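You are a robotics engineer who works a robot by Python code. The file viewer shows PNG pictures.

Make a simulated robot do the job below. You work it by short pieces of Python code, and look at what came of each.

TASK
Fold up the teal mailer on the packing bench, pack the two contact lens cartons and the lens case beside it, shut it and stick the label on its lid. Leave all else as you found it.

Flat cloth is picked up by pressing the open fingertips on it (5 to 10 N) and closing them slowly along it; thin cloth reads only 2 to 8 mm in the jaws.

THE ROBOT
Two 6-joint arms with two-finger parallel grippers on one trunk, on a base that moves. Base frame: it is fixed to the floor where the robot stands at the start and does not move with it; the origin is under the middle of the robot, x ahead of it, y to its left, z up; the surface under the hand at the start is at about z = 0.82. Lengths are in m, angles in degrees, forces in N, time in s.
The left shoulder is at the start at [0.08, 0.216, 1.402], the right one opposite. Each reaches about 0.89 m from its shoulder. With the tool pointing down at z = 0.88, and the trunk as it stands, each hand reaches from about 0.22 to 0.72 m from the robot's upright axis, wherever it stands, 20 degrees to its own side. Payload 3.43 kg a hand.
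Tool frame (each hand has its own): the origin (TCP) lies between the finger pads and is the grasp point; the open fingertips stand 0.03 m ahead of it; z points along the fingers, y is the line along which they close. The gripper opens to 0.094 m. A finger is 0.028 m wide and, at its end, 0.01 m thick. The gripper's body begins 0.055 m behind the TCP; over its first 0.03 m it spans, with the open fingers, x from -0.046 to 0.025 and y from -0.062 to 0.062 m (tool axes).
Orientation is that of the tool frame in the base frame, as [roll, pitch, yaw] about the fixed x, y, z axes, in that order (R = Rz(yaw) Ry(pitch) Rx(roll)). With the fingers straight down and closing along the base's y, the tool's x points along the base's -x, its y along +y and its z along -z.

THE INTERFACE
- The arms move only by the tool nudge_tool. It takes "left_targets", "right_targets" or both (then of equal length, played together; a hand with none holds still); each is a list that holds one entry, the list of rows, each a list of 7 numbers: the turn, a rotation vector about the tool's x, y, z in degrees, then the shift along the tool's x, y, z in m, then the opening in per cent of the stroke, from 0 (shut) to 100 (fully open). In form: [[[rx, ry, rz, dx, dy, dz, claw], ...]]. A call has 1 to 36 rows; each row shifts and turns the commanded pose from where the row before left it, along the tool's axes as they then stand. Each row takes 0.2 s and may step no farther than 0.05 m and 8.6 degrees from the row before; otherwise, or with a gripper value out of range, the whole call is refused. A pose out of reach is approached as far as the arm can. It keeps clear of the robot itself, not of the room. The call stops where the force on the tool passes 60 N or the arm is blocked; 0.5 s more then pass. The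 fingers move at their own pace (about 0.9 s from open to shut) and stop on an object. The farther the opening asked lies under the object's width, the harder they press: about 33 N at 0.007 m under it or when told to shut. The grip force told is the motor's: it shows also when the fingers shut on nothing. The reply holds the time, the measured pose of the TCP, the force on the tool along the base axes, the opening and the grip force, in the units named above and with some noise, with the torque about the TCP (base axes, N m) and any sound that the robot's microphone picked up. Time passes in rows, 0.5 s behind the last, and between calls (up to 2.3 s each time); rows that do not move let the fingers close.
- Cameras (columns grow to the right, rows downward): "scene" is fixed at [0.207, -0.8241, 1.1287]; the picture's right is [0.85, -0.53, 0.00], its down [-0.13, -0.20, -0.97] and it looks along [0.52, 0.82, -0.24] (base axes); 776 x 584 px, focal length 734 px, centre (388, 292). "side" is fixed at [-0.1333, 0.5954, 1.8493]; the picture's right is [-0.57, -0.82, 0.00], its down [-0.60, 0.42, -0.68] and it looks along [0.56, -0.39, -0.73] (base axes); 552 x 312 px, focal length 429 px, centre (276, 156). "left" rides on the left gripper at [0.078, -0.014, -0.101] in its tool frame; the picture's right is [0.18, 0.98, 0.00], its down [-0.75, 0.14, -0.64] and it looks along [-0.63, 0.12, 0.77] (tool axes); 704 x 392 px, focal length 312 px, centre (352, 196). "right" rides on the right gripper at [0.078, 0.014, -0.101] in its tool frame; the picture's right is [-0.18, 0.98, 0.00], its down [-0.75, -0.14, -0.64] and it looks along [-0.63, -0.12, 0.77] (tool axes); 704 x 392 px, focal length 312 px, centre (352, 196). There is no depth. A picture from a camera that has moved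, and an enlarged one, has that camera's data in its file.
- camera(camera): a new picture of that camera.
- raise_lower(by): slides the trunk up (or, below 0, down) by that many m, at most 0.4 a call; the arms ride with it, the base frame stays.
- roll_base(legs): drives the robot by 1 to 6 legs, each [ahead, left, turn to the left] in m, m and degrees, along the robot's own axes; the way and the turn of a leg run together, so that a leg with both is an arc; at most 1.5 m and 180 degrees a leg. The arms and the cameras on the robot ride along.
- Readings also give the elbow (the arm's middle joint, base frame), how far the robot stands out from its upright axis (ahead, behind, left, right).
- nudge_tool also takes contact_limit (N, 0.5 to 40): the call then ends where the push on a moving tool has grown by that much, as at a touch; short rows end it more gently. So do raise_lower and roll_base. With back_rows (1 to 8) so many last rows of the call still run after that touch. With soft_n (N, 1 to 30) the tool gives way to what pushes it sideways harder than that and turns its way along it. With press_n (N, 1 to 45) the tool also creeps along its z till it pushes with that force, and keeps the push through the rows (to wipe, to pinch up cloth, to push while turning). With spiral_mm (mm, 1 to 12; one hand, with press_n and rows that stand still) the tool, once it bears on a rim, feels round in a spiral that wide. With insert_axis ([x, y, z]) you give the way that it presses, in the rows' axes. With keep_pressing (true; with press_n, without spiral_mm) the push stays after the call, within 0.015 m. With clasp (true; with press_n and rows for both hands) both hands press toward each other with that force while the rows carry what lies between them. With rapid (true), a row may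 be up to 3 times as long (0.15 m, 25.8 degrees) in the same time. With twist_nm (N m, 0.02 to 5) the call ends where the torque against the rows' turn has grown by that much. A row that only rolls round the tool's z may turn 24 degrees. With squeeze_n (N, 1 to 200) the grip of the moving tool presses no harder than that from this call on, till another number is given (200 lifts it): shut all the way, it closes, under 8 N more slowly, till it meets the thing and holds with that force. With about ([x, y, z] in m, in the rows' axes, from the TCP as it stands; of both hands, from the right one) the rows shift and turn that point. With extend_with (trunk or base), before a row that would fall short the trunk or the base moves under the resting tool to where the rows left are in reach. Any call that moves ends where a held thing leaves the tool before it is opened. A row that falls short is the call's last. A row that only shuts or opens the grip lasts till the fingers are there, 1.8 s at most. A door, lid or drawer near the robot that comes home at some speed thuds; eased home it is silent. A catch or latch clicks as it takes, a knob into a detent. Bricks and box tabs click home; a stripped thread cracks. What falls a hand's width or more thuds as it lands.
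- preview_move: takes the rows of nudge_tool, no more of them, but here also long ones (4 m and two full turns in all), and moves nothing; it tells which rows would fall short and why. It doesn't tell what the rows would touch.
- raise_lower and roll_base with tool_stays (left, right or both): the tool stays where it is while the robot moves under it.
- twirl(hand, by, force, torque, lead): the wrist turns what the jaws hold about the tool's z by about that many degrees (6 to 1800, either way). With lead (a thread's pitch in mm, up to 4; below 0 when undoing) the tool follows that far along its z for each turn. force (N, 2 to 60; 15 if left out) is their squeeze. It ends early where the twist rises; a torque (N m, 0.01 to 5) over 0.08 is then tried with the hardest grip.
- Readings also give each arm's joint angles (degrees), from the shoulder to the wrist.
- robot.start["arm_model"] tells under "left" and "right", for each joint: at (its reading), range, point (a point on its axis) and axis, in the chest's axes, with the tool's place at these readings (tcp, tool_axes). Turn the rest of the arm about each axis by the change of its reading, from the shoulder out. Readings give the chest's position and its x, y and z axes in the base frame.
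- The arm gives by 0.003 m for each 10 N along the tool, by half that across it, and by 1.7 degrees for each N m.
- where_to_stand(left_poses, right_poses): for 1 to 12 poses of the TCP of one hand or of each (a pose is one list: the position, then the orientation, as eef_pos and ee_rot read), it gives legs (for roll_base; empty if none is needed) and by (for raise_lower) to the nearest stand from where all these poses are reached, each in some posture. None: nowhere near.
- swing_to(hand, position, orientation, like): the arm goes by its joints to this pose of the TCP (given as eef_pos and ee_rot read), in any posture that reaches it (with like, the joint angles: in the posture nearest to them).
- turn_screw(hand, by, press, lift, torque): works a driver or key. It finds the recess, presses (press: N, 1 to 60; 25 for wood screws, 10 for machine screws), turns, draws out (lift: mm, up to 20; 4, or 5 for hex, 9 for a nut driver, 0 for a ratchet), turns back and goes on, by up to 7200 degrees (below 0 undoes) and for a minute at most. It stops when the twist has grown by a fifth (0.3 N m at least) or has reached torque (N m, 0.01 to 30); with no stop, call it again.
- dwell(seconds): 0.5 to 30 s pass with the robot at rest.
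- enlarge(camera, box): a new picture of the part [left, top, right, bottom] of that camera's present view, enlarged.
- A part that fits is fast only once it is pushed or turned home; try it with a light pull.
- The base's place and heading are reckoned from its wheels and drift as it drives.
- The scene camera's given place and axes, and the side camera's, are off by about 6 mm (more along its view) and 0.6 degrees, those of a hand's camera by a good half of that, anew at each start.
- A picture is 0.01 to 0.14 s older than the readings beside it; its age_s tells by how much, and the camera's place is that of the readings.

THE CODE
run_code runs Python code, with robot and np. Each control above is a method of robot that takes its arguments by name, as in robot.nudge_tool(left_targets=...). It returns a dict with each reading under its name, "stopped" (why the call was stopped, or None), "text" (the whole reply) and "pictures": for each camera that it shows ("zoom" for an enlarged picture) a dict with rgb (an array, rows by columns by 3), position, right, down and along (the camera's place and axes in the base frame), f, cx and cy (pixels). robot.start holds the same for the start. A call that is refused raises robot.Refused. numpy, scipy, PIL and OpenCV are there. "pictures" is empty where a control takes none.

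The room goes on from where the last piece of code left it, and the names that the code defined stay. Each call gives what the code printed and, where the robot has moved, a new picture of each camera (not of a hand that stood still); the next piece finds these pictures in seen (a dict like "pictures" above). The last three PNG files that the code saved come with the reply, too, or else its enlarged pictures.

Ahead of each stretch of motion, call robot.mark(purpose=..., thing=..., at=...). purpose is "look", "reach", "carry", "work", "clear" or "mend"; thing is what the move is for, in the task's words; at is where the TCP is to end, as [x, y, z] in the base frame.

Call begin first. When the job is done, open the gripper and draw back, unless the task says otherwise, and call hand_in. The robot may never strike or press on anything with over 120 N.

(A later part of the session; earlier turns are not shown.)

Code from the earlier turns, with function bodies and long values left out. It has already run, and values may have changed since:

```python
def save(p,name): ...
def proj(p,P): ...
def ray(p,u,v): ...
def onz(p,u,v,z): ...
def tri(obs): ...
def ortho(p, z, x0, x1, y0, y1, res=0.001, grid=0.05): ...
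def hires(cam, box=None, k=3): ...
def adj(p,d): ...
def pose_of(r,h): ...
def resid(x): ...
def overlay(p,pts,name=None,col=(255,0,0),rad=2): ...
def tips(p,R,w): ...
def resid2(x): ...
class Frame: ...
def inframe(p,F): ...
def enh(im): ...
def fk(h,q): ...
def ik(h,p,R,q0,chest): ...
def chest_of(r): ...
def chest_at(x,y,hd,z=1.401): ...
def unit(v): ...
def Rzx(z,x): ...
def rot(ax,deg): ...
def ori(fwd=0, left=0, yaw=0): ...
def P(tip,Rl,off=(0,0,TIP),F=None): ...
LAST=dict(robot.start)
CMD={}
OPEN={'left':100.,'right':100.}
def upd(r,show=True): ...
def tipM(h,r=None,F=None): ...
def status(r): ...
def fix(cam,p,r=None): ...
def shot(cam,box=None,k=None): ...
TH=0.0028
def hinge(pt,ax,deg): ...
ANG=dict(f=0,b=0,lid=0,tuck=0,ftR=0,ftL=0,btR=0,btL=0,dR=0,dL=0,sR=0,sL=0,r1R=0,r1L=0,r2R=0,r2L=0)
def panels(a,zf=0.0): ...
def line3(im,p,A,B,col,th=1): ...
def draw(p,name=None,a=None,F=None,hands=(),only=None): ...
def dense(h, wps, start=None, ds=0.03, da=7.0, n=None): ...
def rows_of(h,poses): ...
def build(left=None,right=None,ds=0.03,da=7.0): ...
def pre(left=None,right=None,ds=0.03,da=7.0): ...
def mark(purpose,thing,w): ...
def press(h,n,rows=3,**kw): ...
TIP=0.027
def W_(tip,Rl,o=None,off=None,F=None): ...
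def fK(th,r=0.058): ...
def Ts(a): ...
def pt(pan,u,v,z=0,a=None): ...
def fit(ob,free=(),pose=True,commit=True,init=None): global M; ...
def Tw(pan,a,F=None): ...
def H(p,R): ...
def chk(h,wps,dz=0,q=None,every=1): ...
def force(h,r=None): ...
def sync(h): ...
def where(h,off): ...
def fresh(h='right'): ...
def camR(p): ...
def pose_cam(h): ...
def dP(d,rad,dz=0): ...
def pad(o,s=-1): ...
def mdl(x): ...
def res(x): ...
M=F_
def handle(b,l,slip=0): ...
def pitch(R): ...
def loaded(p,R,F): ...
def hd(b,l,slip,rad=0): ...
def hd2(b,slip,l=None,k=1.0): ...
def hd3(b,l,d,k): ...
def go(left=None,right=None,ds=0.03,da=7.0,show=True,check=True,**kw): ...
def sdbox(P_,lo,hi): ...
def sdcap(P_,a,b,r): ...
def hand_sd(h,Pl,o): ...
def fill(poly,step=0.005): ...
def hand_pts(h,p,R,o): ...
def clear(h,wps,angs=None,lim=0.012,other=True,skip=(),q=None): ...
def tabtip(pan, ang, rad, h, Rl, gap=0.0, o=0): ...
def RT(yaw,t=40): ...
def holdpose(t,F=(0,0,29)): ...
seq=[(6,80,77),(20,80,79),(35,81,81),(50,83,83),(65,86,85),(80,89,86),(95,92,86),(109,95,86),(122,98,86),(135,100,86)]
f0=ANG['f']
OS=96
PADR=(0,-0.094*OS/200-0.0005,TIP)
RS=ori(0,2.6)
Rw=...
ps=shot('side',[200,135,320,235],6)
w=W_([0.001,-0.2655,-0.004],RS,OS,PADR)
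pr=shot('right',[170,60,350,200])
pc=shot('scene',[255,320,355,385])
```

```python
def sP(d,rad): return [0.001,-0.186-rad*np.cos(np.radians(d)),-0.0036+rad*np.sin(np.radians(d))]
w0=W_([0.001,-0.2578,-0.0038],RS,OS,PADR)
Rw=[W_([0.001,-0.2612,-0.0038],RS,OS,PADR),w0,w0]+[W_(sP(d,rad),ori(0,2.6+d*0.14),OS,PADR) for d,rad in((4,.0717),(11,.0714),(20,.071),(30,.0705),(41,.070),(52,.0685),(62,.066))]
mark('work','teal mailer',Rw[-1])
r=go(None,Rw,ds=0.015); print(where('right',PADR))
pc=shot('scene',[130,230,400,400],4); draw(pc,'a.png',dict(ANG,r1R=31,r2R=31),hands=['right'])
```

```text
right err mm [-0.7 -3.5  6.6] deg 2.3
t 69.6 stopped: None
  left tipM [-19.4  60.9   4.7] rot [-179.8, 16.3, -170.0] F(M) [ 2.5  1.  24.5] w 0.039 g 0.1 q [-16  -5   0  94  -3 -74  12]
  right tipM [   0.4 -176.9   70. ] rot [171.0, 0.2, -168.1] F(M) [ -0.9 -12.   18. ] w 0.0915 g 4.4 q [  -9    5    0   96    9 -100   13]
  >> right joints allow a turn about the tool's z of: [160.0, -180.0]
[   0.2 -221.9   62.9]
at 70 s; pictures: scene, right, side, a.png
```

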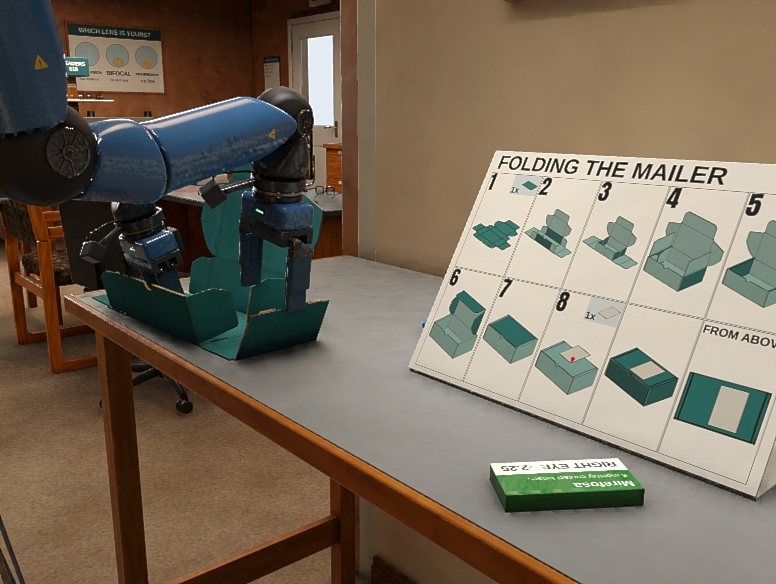

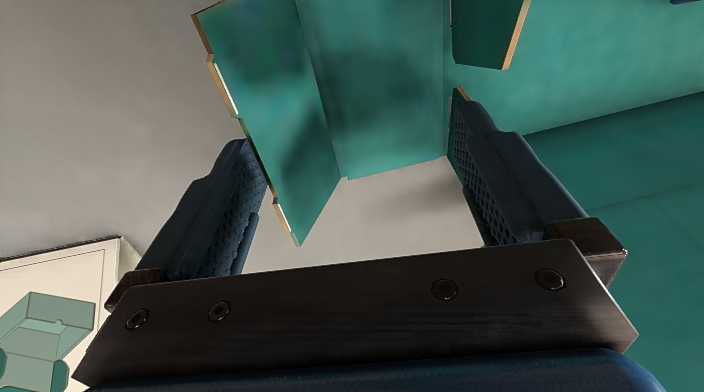

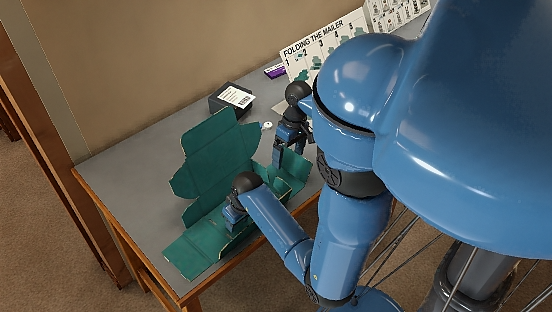

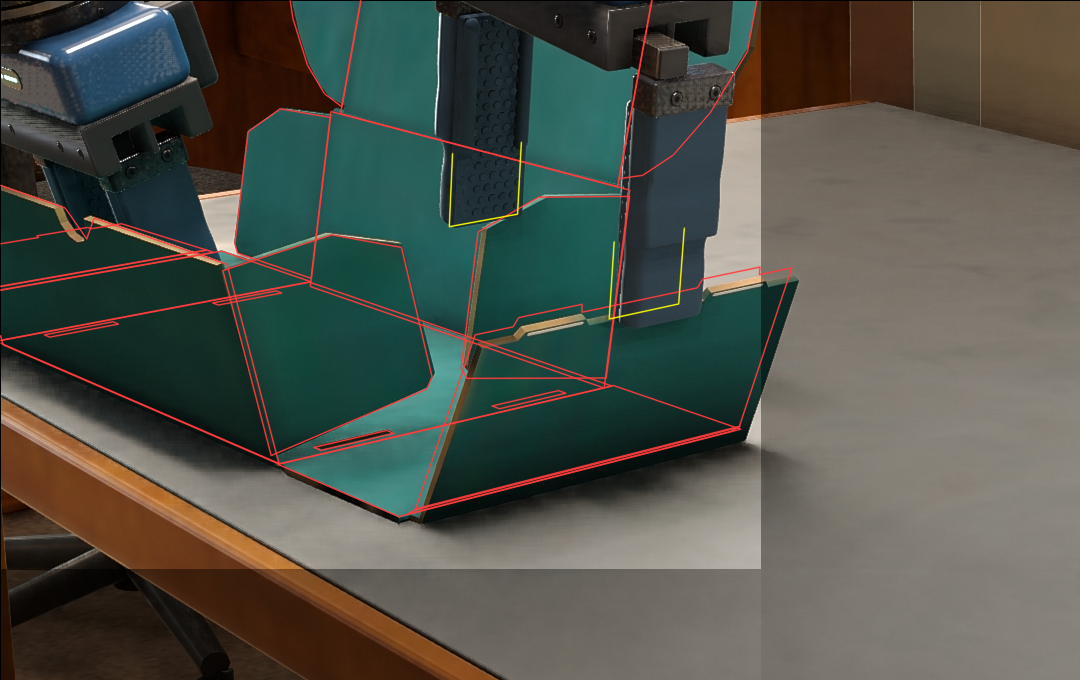

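```python
def sP2(d,rad): return [0.001,-0.1885-rad*np.cos(np.radians(d)),-0.0025+rad*np.sin(np.radians(d))]
CMD['right']=Rw[-1][:2]
Rw=[W_(sP2(d,rad),ori(0,11),OS,PADR) for d,rad in((66,.067),(74,.069),(83,.070),(92,.0705),(99,.0705))]
mark('work','teal mailer',Rw[-1])
r=go(None,Rw,ds=0.015); print(where('right',PADR))
pc=shot('scene',[130,230,400,400],4); draw(pc,'a.png',dict(ANG,r1R=0,r2R=97),hands=['right'])
```

```text
right err mm [0.3 2.9 2.5] deg 0.4
t 71.1 stopped: None
  left tipM [-19.2  61.    4.7] rot [-179.9, 16.2, -170.0] F(M) [ 0.7 -1.3 24.8] w 0.039 g 0.0 q [-16  -5   0  95  -3 -74  12]
  right tipM [   1.3 -130.    78.3] rot [169.4, 0.1, -167.7] F(M) [1.6 0.7 9.2] w 0.0901 g 0.0 q [-14   7   0  96  10 -99  19]
  >> right joints allow a turn about the tool's z of: [150.0, -190.0]
[   1.3 -174.8   69.9]
at 71 s; pictures: scene, right, side, a.png
```

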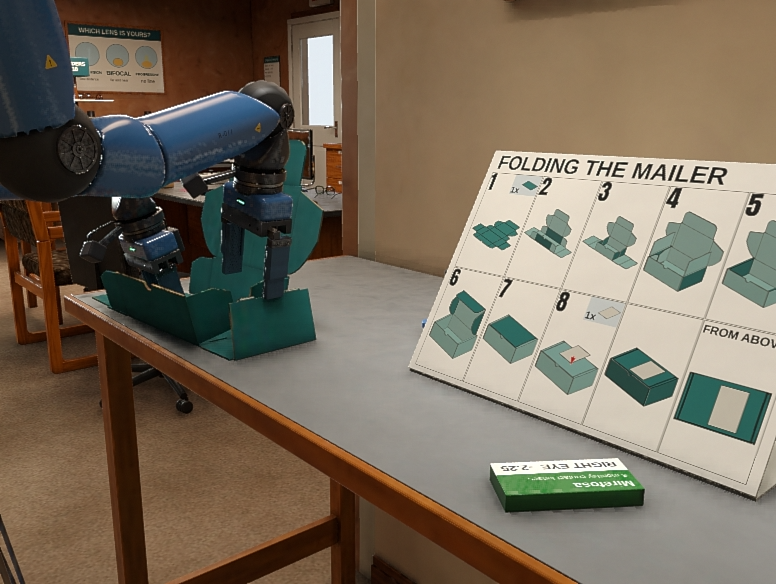

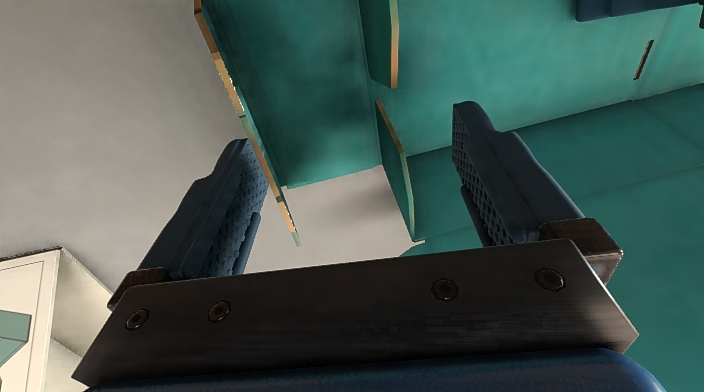

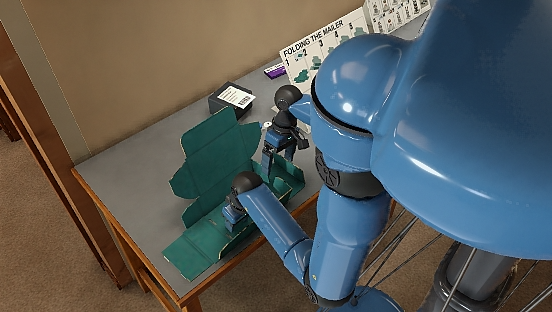

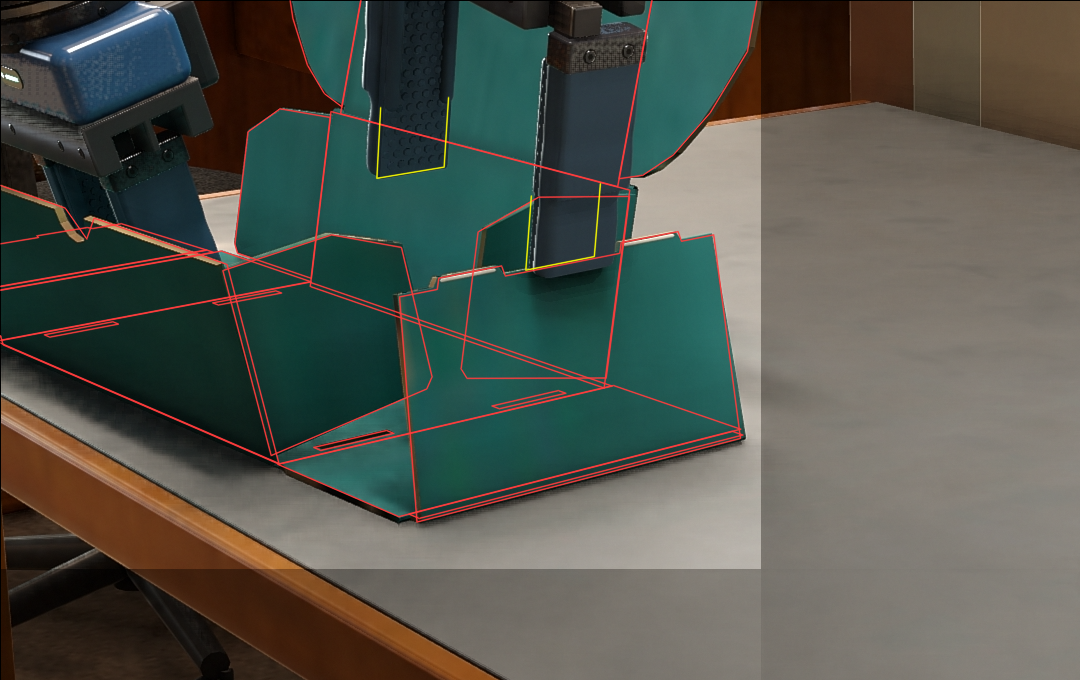

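```python
Rw=[W_([0.001,-0.18,0.076],ori(0,11),OS,PADR),W_([0.001,-0.195,0.082],ori(0,13),70,pad(80)),W_([0.001,-0.195,0.088],ori(0,19),30),W_([0.001,-0.222,0.085],ori(0,25),0),W_([0.001,-0.243,0.074],ori(0,30),0),W_([0.001,-0.246,0.058],ori(0,33),0)]
clear('right',Rw,{'r2R':62})
mark('reach','teal mailer',Rw[-1])
r=go(None,Rw,ds=0.025)
pc=shot('scene',[130,230,400,400],4); draw(pc,'a.png',dict(ANG,r1R=0,r2R=62),hands=['right'])
```

```text
0 q [ -14    7    0   97   11 -100   18]  low 81 
1 q [  -9    6    0   99   13 -102   15]  low 88 
2 q [   0    4    0   99   19 -102    7]  low 87 
3 q [   7    4    0   97   25 -102    1]  low 88 
4 q [  13    5    0   93   30 -102   -5]  low 76 
5 q [ 15   5   0  88  33 -99  -8]  low 60 
right err mm [ 0.7 -0.7  0.9] deg 0.5
t 73.3 stopped: None
  left tipM [-19.3  60.9   4.6] rot [-180.0, 15.8, -170.0] F(M) [-0.5 -0.1 26.6] w 0.039 g 0.1 q [-16  -5   0  95  -3 -74  12]
  right tipM [   1.7 -246.6   59. ] rot [146.6, 0.1, -167.4] F(M) [-0.4  0.1  0.5] w 0.0001 g 25.6 q [  15    5    0   88   33 -100   -8]
  >> right joints allow a turn about the tool's z of: [180.0, -160.0]
at 73 s; pictures: scene, right, side, a.png
```

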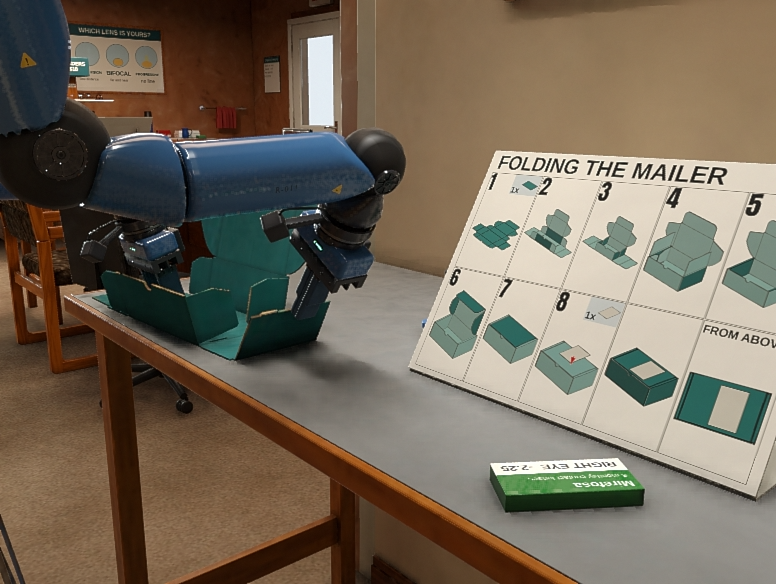

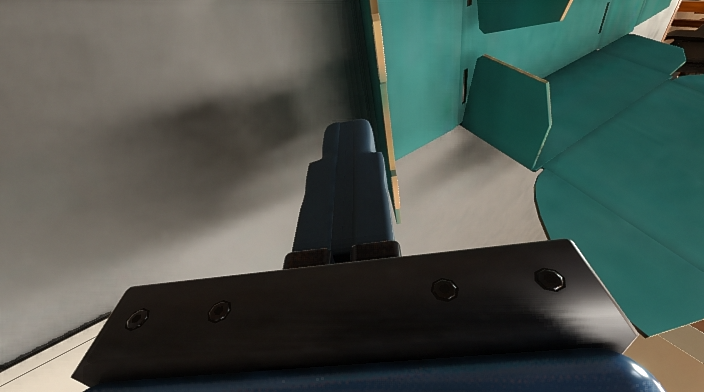

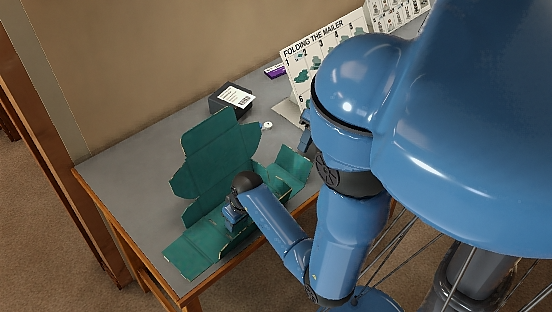

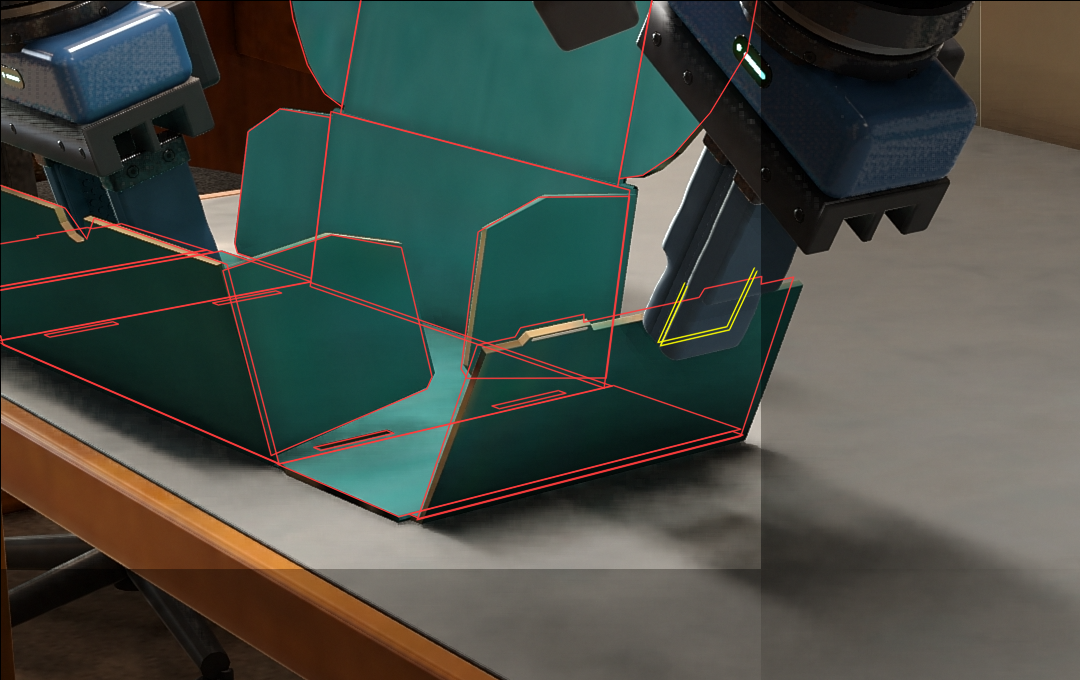

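```python
def chain(A,psi,S_='R',C0=60):
    bc=psi-A; th=max(0,(bc-C0)/1.39); B=min(th,90) if bc<=180 else 90
    if bc>140: B=57.6+(bc-140)/40*32.4
    return {'s'+S_:A,'r1'+S_:B,'r2'+S_:bc-B}
def roll(A,psi,tau,r,w=None,gap=0.0,S_='R',u=0.001,lift=0.0):
    # inner finger on the flap's outer face (pad edge at radius r); outer pad at the wall unless w is given
    s=-1 if S_=='R' else 1; a=dict(ANG,**chain(A,psi,S_)); T=Ts(a); Rl=ori(0,-s*tau)
    c=(T['r2'+S_]@[u,s*(0.189+r),-TH,1])[:3]; n=T['r2'+S_][:3,2]
    yin=-s*Rl[:,1]                      # tool direction from the outer to the inner finger
    back=max(0.0,0.008*(yin@n))          # the back edge of the tip leads while the flap is steep
    Pin=c-n*(back+lift)
    if w is None:
        nw=T['s'+S_][:3,2]; cw=(T['s'+S_]@[0,s*0.15,-TH-gap,1])[:3]; w=((Pin-cw)@nw)/(yin@nw)
    o=np.clip((w-0.001)/0.094*100,0,100)
    return W_(Pin-yin*w/2,Rl,o),a,w
st=[(0,60,33,.054,.001,.006),(4,70,32,.054,.001,0),(10,84,31,.054,.001,0),(16,98,29,.054,.001,0),(22,112,27,.053,.012,0),(29,125,26,.052,.03,0),(36,137,25,.052,.048,0),(44,148,25,.051,.064,0),(52,157,25,.051,.072,0)]
Q=[roll(A,psi,tau,r,w,lift=l) for A,psi,tau,r,w,l in st]; Rw=[q[0] for q in Q]
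clear('right',Rw,[q[1] for q in Q],lim=0.01)
for x in[(52,157,25,.051),(62,163,25,.051),(75,168,25,.051),(88,173,25,.051),(89,200,15,.051),(89,225,6,.051),(89,250,2,.051),(89,268,0,.051)]:
    q=roll(*x); print(x,round(q[2],4),np.round(M.l(q[0][0]),3))
```

```text
0 q [ 12   5   0  85  33 -95  -8]  low 39 fing-r2R 6
1 q [ 10   4   0  88  32 -96  -5]  low 54 fing-r2R 0
2 q [  7   4   0  92  31 -97  -1]  low 68 fing-r2R 0
3 q [  4   4   0  95  29 -98   3]  low 79 fing-r2R 1
4 q [  1   4   0  96  27 -98   6]  low 79 fing-r2R 1
5 q [ -1   4   0  96  26 -97   8]  low 75 fing-r2R 1
6 q [ -3   4   0  96  25 -97   9]  low 69 fing-r2R 1
7 q [ -4   4   0  95  25 -96  10]  low 62 fing-r2R 1
8 q [ -5   4   0  94  25 -95  11]  low 56 fing-r2R 1
(52, 157, 25, 0.051) 0.0557 [ 0.001 -0.145  0.098]
(62, 163, 25, 0.051) 0.0548 [ 0.001 -0.131  0.1  ]
(75, 168, 25, 0.051) 0.0557 [ 0.001 -0.113  0.102]
(88, 173, 25, 0.051) 0.0586 [ 0.001 -0.096  0.1  ]
(89, 200, 15, 0.051) 0.0547 [ 0.001 -0.09   0.082]
(89, 225, 6, 0.051) 0.0429 [ 0.001 -0.091  0.067]
(89, 250, 2, 0.051) 0.0251 [ 0.001 -0.098  0.055]
(89, 268, 0, 0.051) 0.0097 [ 0.001 -0.104  0.05 ]
at 73 s; pictures: none, as the robot has not moved
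```

```python
mark('work','teal mailer',Rw[-1])
r=go(None,Rw,ds=0.014)
pc=shot('scene',[130,210,400,400],4); draw(pc,'a.png',Q[-1][1],hands=['right'])
pr=shot('right',[0,0,704,320],2); draw(pr,'b.png',Q[-1][1])
```

```text
right err mm [ 0.2 -1.  -2.3] deg 0.3
t 76.4 stopped: None
  left tipM [-19.3  60.9   4.6] rot [-180.0, 15.8, -170.0] F(M) [-1.   0.7 26.6] w 0.039 g 0.0 q [-16  -5   0  95  -3 -74  12]
  right tipM [   1.1 -141.8   67.8] rot [155.1, -0.2, -167.9] F(M) [ 1.6 -1.2  0.4] w 0.0711 g 0.7 q [ -5   4   0  94  25 -94  11]
  >> right joints allow a turn about the tool's z of: [160.0, -180.0]
at 76 s; pictures: scene, right, side, a.png, b.png
```

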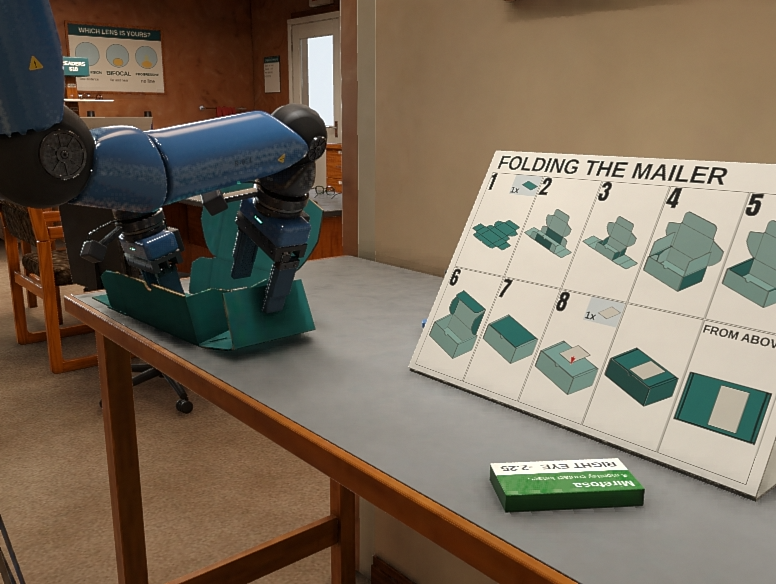

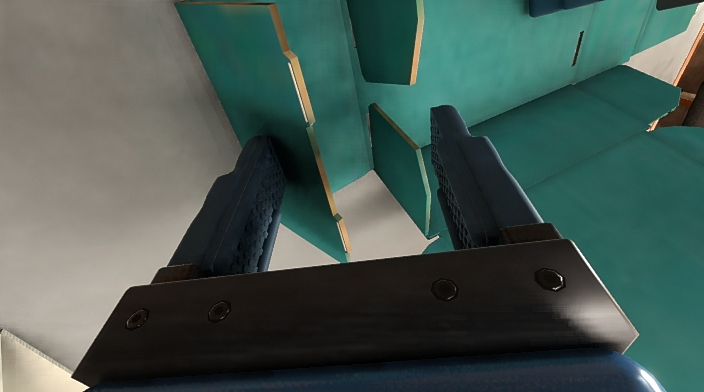

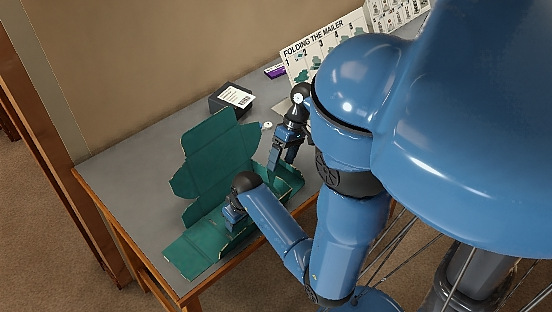

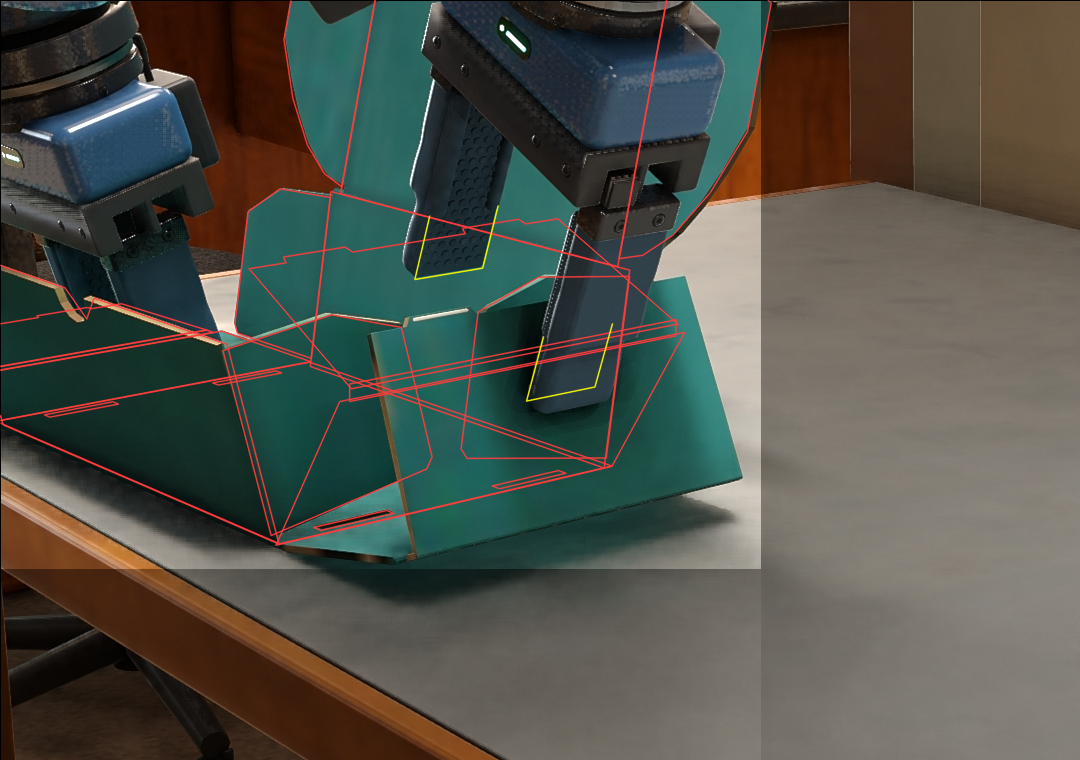

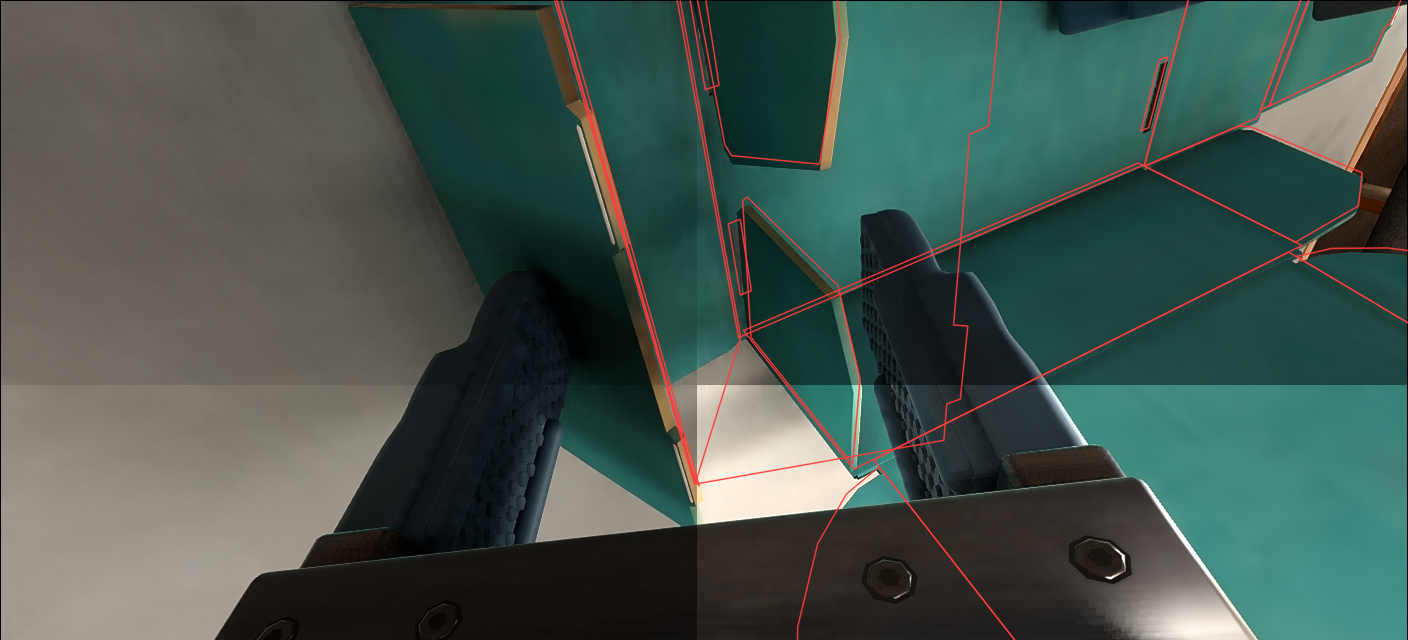

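```python
fit([(pc,'r2R',(-.063,-.262,-TH),(378,336)),(pc,'r2R',(.063,-.262,-TH),(685,277)),(pc,'r2R',(.066,-.189,-TH),(742,477)),(pc,'r2R',(-.066,-.189,-TH),(415,556)),(pc,'sR',(-.0698,-.183,-TH),(395,564)),
(pr,'r2R',(-.063,-.262,-TH),(538,9)),(pr,'r2R',(-.066,-.189,-TH),(349,7))],free=['sR','r1R','r2R'],pose=False,init=dict(sR=12,r1R=15,r2R=85))
p_,R_=pose_of(LAST,'right'); tipo=M.l(p_+R_@np.array([0,-LAST['right_width']/2-0.0005,TIP])); print(tipo, np.linalg.inv(Ts(ANG)['r2R'])@np.r_[tipo,1])
pz=shot('scene',[205,315,265,360]); draw(pz,'a.png')
```

```text
pose [0.5348 0.2393 0.8253] 12.3 shift [0. 0. 0.] {'sR': 10.3, 'r1R': 2.2, 'r2R': 98.9}
res mm [-2.5 -0.5 -0.4 -0.2  0.  -0.1  0.7  0.3  0.2  0.  -2.  -1.5 -2.6 -2. ]
[ 0.00096241 -0.174547    0.05261135] [ 0.00096241 -0.23024216 -0.00353881  1.        ]
at 76 s; pictures: a.png
```

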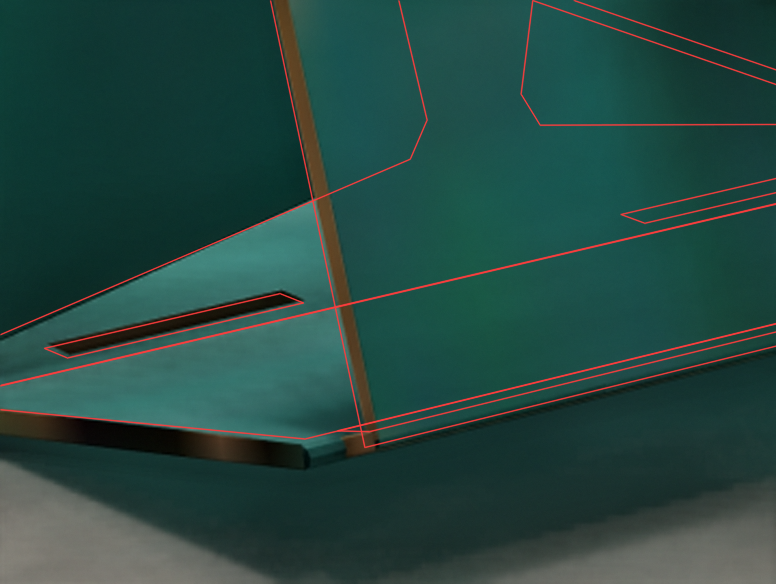

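```python
def outer(pan,rad,a,tau,o,S_='R',gap=0.0,u=0.001):
    s=-1 if S_=='R' else 1; T=Ts(dict(ANG,**a))[pan+S_]; c=(T@[u,s*rad,-TH-gap,1])[:3]
    return W_(c,ori(0,-s*tau),o,pad(o,s))
def A3(A,B,C,S_='R'): return {'s'+S_:A,'r1'+S_:B,'r2'+S_:C}
sync('right'); OPEN['right']=75.6
st=[(A3(16,3,100),26,78),(A3(23,3,101),28,83),(A3(30,4,101),30,88),(A3(37,4,101),32,93),(A3(44,5,101),34,100)]
Rw=[outer('r2',0.230,a,t,o,gap=0.0007) for a,t,o in st]
clear('right',Rw,[s[0] for s in st],lim=0.01)
mark('work','teal mailer',Rw[-1])
r=go(None,Rw,ds=0.014)
pc=shot('scene',[130,210,400,400],4); draw(pc,'a.png',dict(ANG,**st[-1][0]),hands=['right'])
```

```text
0 q [ -6   4   0  95  26 -95  11]  low 60 fing-r2R 3
1 q [ -6   4   0  95  28 -95  12]  low 67 fing-r2R 3
2 q [ -6   5   0  96  30 -95  13]  low 73 fing-r2R 3
3 q [ -7   5   0  96  32 -94  14]  low 75 fing-r2R 2
4 q [ -8   5   0  96  33 -94  15]  low 79 fing-r2R 2
right err mm [-1.9  1.3  1.6] deg 0.3
t 77.7 stopped: None
  left tipM [-19.3  61.    4.6] rot [-180.0, 15.8, -170.0] F(M) [ 0.3  0.8 25.8] w 0.039 g 0.0 q [-16  -5   0  95  -3 -74  12]
  right tipM [ -0.9 -90.6 106.1] rot [146.1, 0.2, -167.5] F(M) [ 0.8 -1.3  0. ] w 0.094 g 0.1 q [ -8   5   0  97  33 -94  15]
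  >> right joints allow a turn about the tool's z of: [150.0, -180.0]
at 78 s; pictures: scene, right, side, a.png
```

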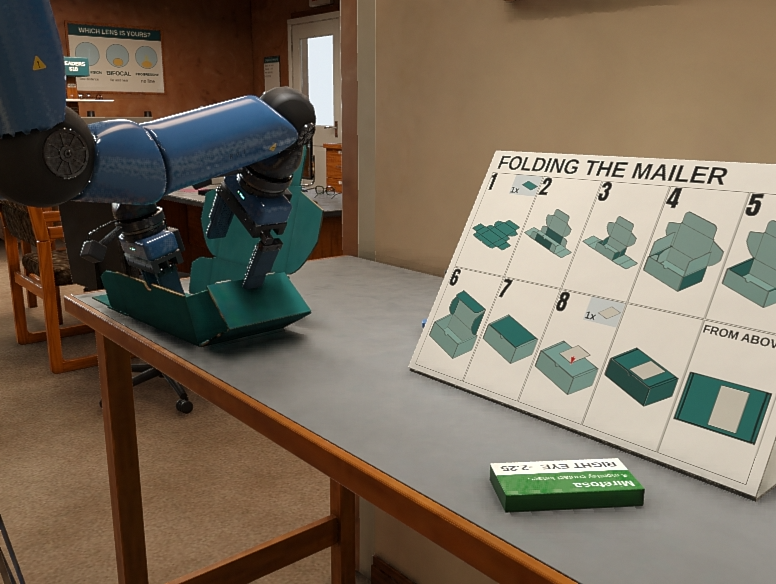

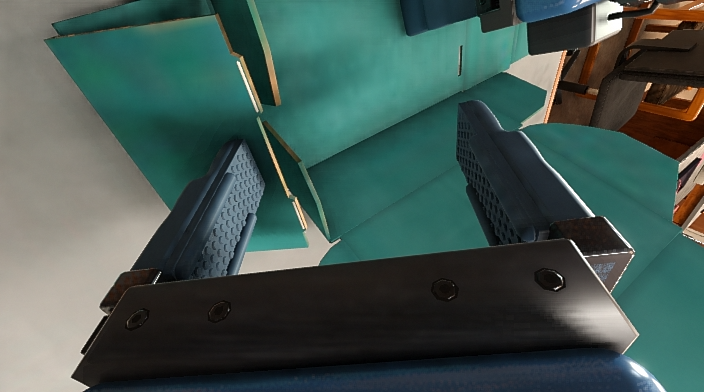

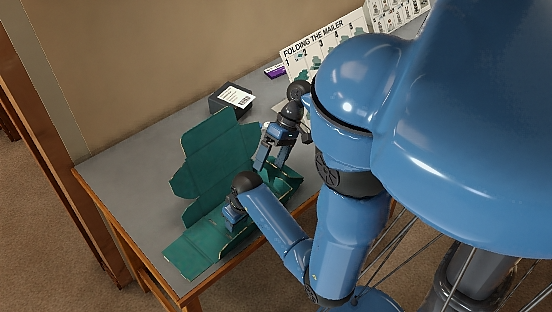

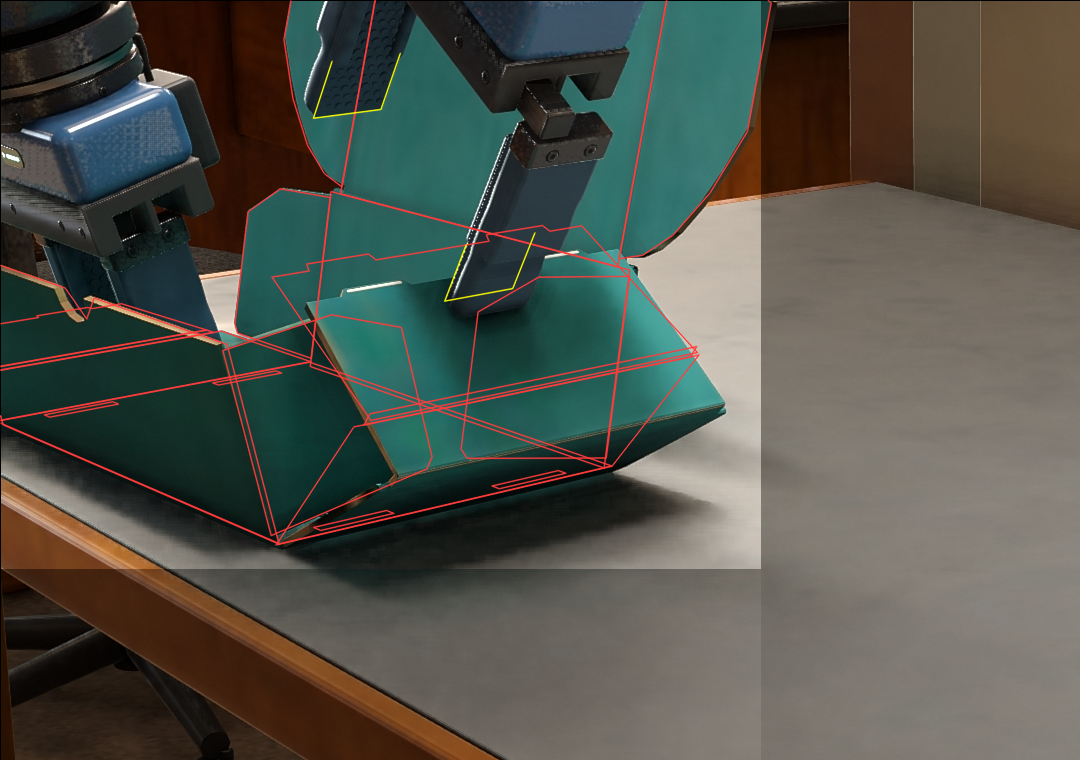

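```python
def otip(v,z,tau,o,S_='R',u=0.001):
    s=-1 if S_=='R' else 1; return W_([u,s*v,z],ori(0,-s*tau),o,pad(o,s))
Rw=[otip(0.16,0.078,35,100),otip(0.19,0.068,38,100),otip(0.203,0.045,41,100),otip(0.203,0.02,42,100),otip(0.196,0.007,42,100)]
clear('right',Rw,[A3(22,3,85),A3(17,2,66),A3(17,2,66),A3(17,2,66),A3(17,2,66)],lim=0.012)
mark('mend','teal mailer',Rw[-1])
r=go(None,Rw,ds=0.025)
pc=shot('scene',[130,210,400,400],4); draw(pc,'a.png',dict(ANG,**A3(17,2,66)),hands=['right'])
```

```text
0 q [ -3   4   0  97  35 -96  11]  low 79 fing-r2R -3
1 q [  3   4   0  95  38 -97   5]  low 69 fing-r2R 1
2 q [  7   4   0  89  41 -95  -1]  low 45 
3 q [  7   4   0  84  42 -92  -5]  low 20 
4 q [  6   5   0  81  42 -90  -6]  low 7 
right err mm [0.6 1.8 3.2] deg 0.4
t 79.9 stopped: None
  left tipM [-19.4  61.1   4.6] rot [-180.0, 15.9, -170.0] F(M) [-1.   0.3 26.4] w 0.039 g 0.1 q [-16  -5   0  95  -3 -74  12]
  right tipM [   1.6 -158.8   42.1] rot [137.8, 0.1, -167.4] F(M) [-0.8  0.4 -0.1] w 0.094 g 0.2 q [  6   5   0  82  42 -90  -5]
  >> right joints allow a turn about the tool's z of: [170.0, -160.0]
at 80 s; pictures: scene, right, side, a.png
```

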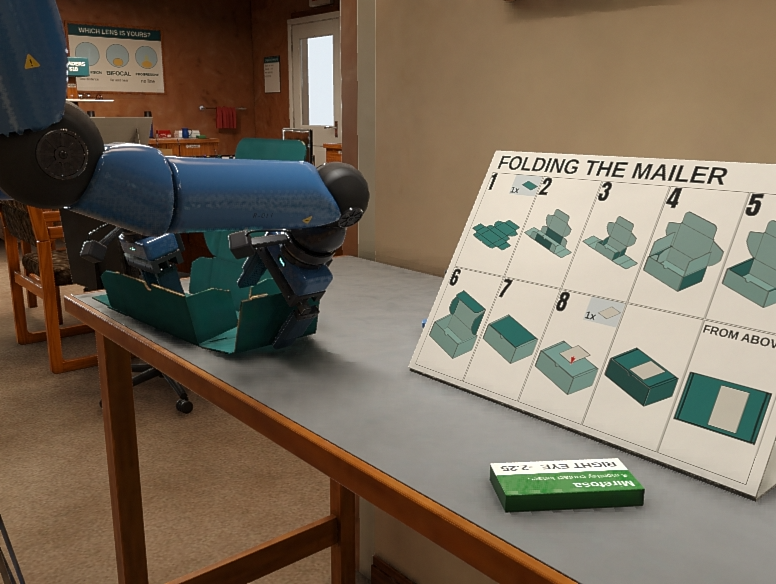

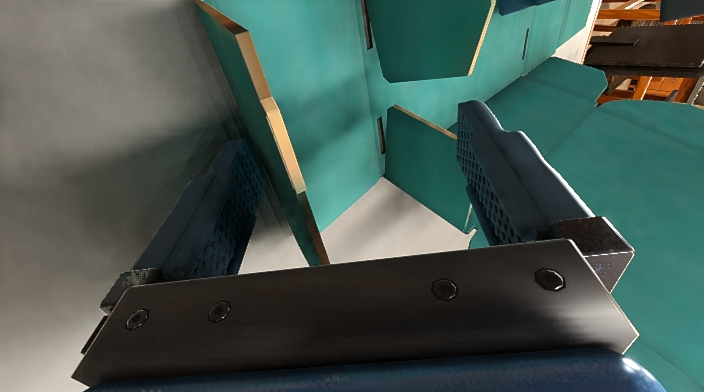

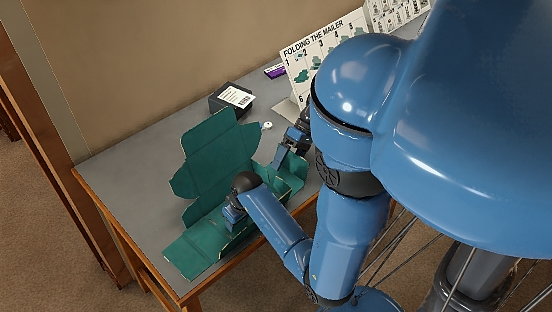

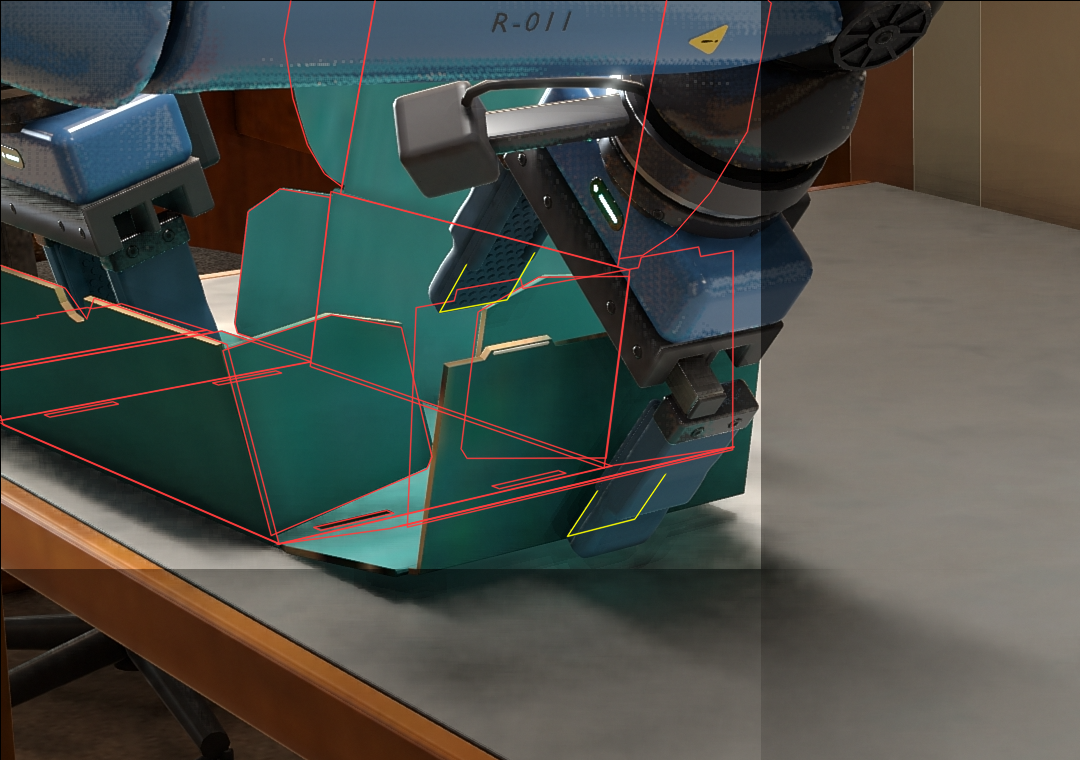

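```python
fit([(pc,'r2R',(-.063,-.262,-TH),(451,366)),(pc,'r2R',(.066,-.189,-TH),(744,493)),(pc,'r2R',(-.066,-.189,-TH),(423,571)),(pc,'sR',(-.0698,-.183,-TH),(397,577))],free=['sR','r2R'],pose=False,init=dict(sR=7,r1R=2,r2R=70))
print(pt('r1R',0,-0.189,-TH),pt('r2R',0,-0.189,-TH),where('right',pad(100)))
pz=shot('scene',[205,315,325,375]); draw(pz,'a.png',hands=['right'])
```

```text
pose [0.5348 0.2393 0.8253] 12.3 shift [0. 0. 0.] {'sR': 7.3, 'r2R': 66.0}
res mm [-0.4  0.5 -0.1 -0.6 -1.2  0.5  0.  -0.3]
[ 0.         -0.18853273  0.00780502] [ 0.         -0.18966058  0.00883252] [   1.8 -194.    10.2]
at 80 s; pictures: a.png
```

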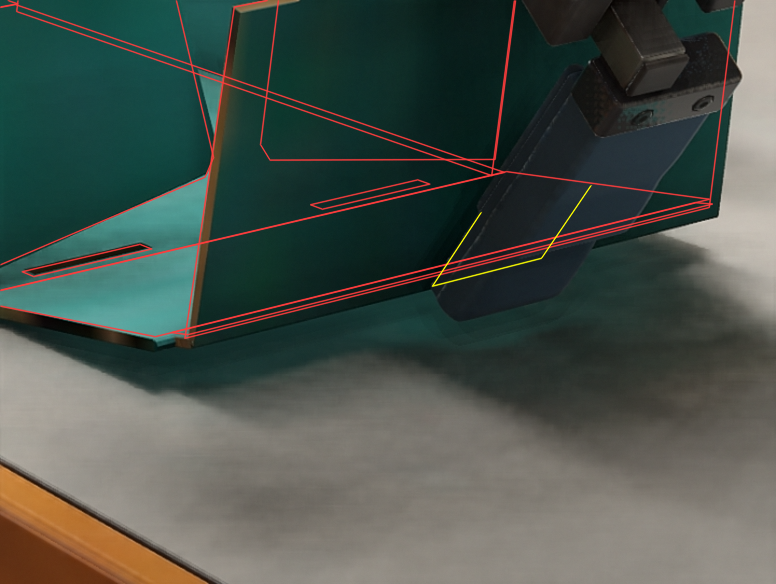

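```python
CMD['right']=pose_of(LAST,'right')
def arcw(al,r,tau,o=100,S_='R'): return otip(0.1075+r*np.cos(np.radians(al)),-0.0014+r*np.sin(np.radians(al)),tau,o,S_)
Rw=[otip(0.192,0.0035,42,100),otip(0.1825,0.0032,42,100)]+[arcw(al,r,42) for al,r in((9,.074),(17,.072),(26,.069),(36,.066),(47,.064),(58,.063),(68,.063),(76,.063),(82,.063))]
clear('right',Rw,[A3(max(7,a),2,66) for a in(7,7,14,21,29,38,48,59,69,77,83)],lim=0.008)
mark('work','teal mailer',Rw[-1])
r=go(None,Rw,ds=0.013)
pc=shot('scene',[130,190,400,400],4); draw(pc,'a.png',dict(ANG,**A3(83,2,66)),hands=['right'])
ps=shot('side',[200,125,320,235],6); draw(ps,'c.png',dict(ANG,**A3(83,2,66)))
```

```text
0 q [  6   5   0  80  42 -89  -6]  low 4 fing-r1R 6, fing-r2R 6
1 q [  4   5   0  80  42 -88  -5]  low 3 fing-ftR 5, fing-btR 5, fing-sR 3, fing-r1R -1, fing-r2R -1, body-r2R 6
2 q [  4   5   0  82  42 -89  -3]  low 10 fing-sR 4, fing-r1R 1, fing-r2R 1
3 q [  3   4   0  84  42 -89  -2]  low 20 fing-sR 2, fing-r1R -0, fing-r2R -0
4 q [  2   4   0  86  42 -90   0]  low 29 fing-sR 1, fing-r1R -1, fing-r2R -1
5 q [  1   4   0  88  42 -90   2]  low 37 fing-sR 0, fing-r1R -1, fing-r2R -1
6 q [  0   4   0  89  42 -90   4]  low 45 fing-sR 1, fing-r1R 1, fing-r2R 1
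7 q [ -2   4   0  90  42 -90   6]  low 52 fing-sR 2, fing-r1R 3, fing-r2R 4
8 q [ -3   4   0  91  42 -90   8]  low 57 fing-sR 2, fing-r1R 5, fing-r2R 7
9 q [ -5   4   0  91  42 -89   9]  low 60 fing-sR 3, fing-r1R 7
10 q [ -6   4   0  91  41 -89  10]  low 61 fing-sR 3, fing-r1R 8
right err mm [-0.5  0.8 -1.9] deg 0.3
t 82.4 stopped: None
  left tipM [-19.4  61.1   4.6] rot [-180.0, 15.9, -170.0] F(M) [-0.6  0.7 26.6] w 0.039 g 0.1 q [-16  -5   0  95  -3 -74  12]
  right tipM [  0.4 -80.2  90.9] rot [138.2, -0.1, -167.5] F(M) [-0.8 -1.3 -0.5] w 0.094 g 0.0 q [ -6   4   0  91  41 -89  10]
  >> right joints allow a turn about the tool's z of: [160.0, -180.0]
at 82 s; pictures: scene, right, side, a.png, c.png
```

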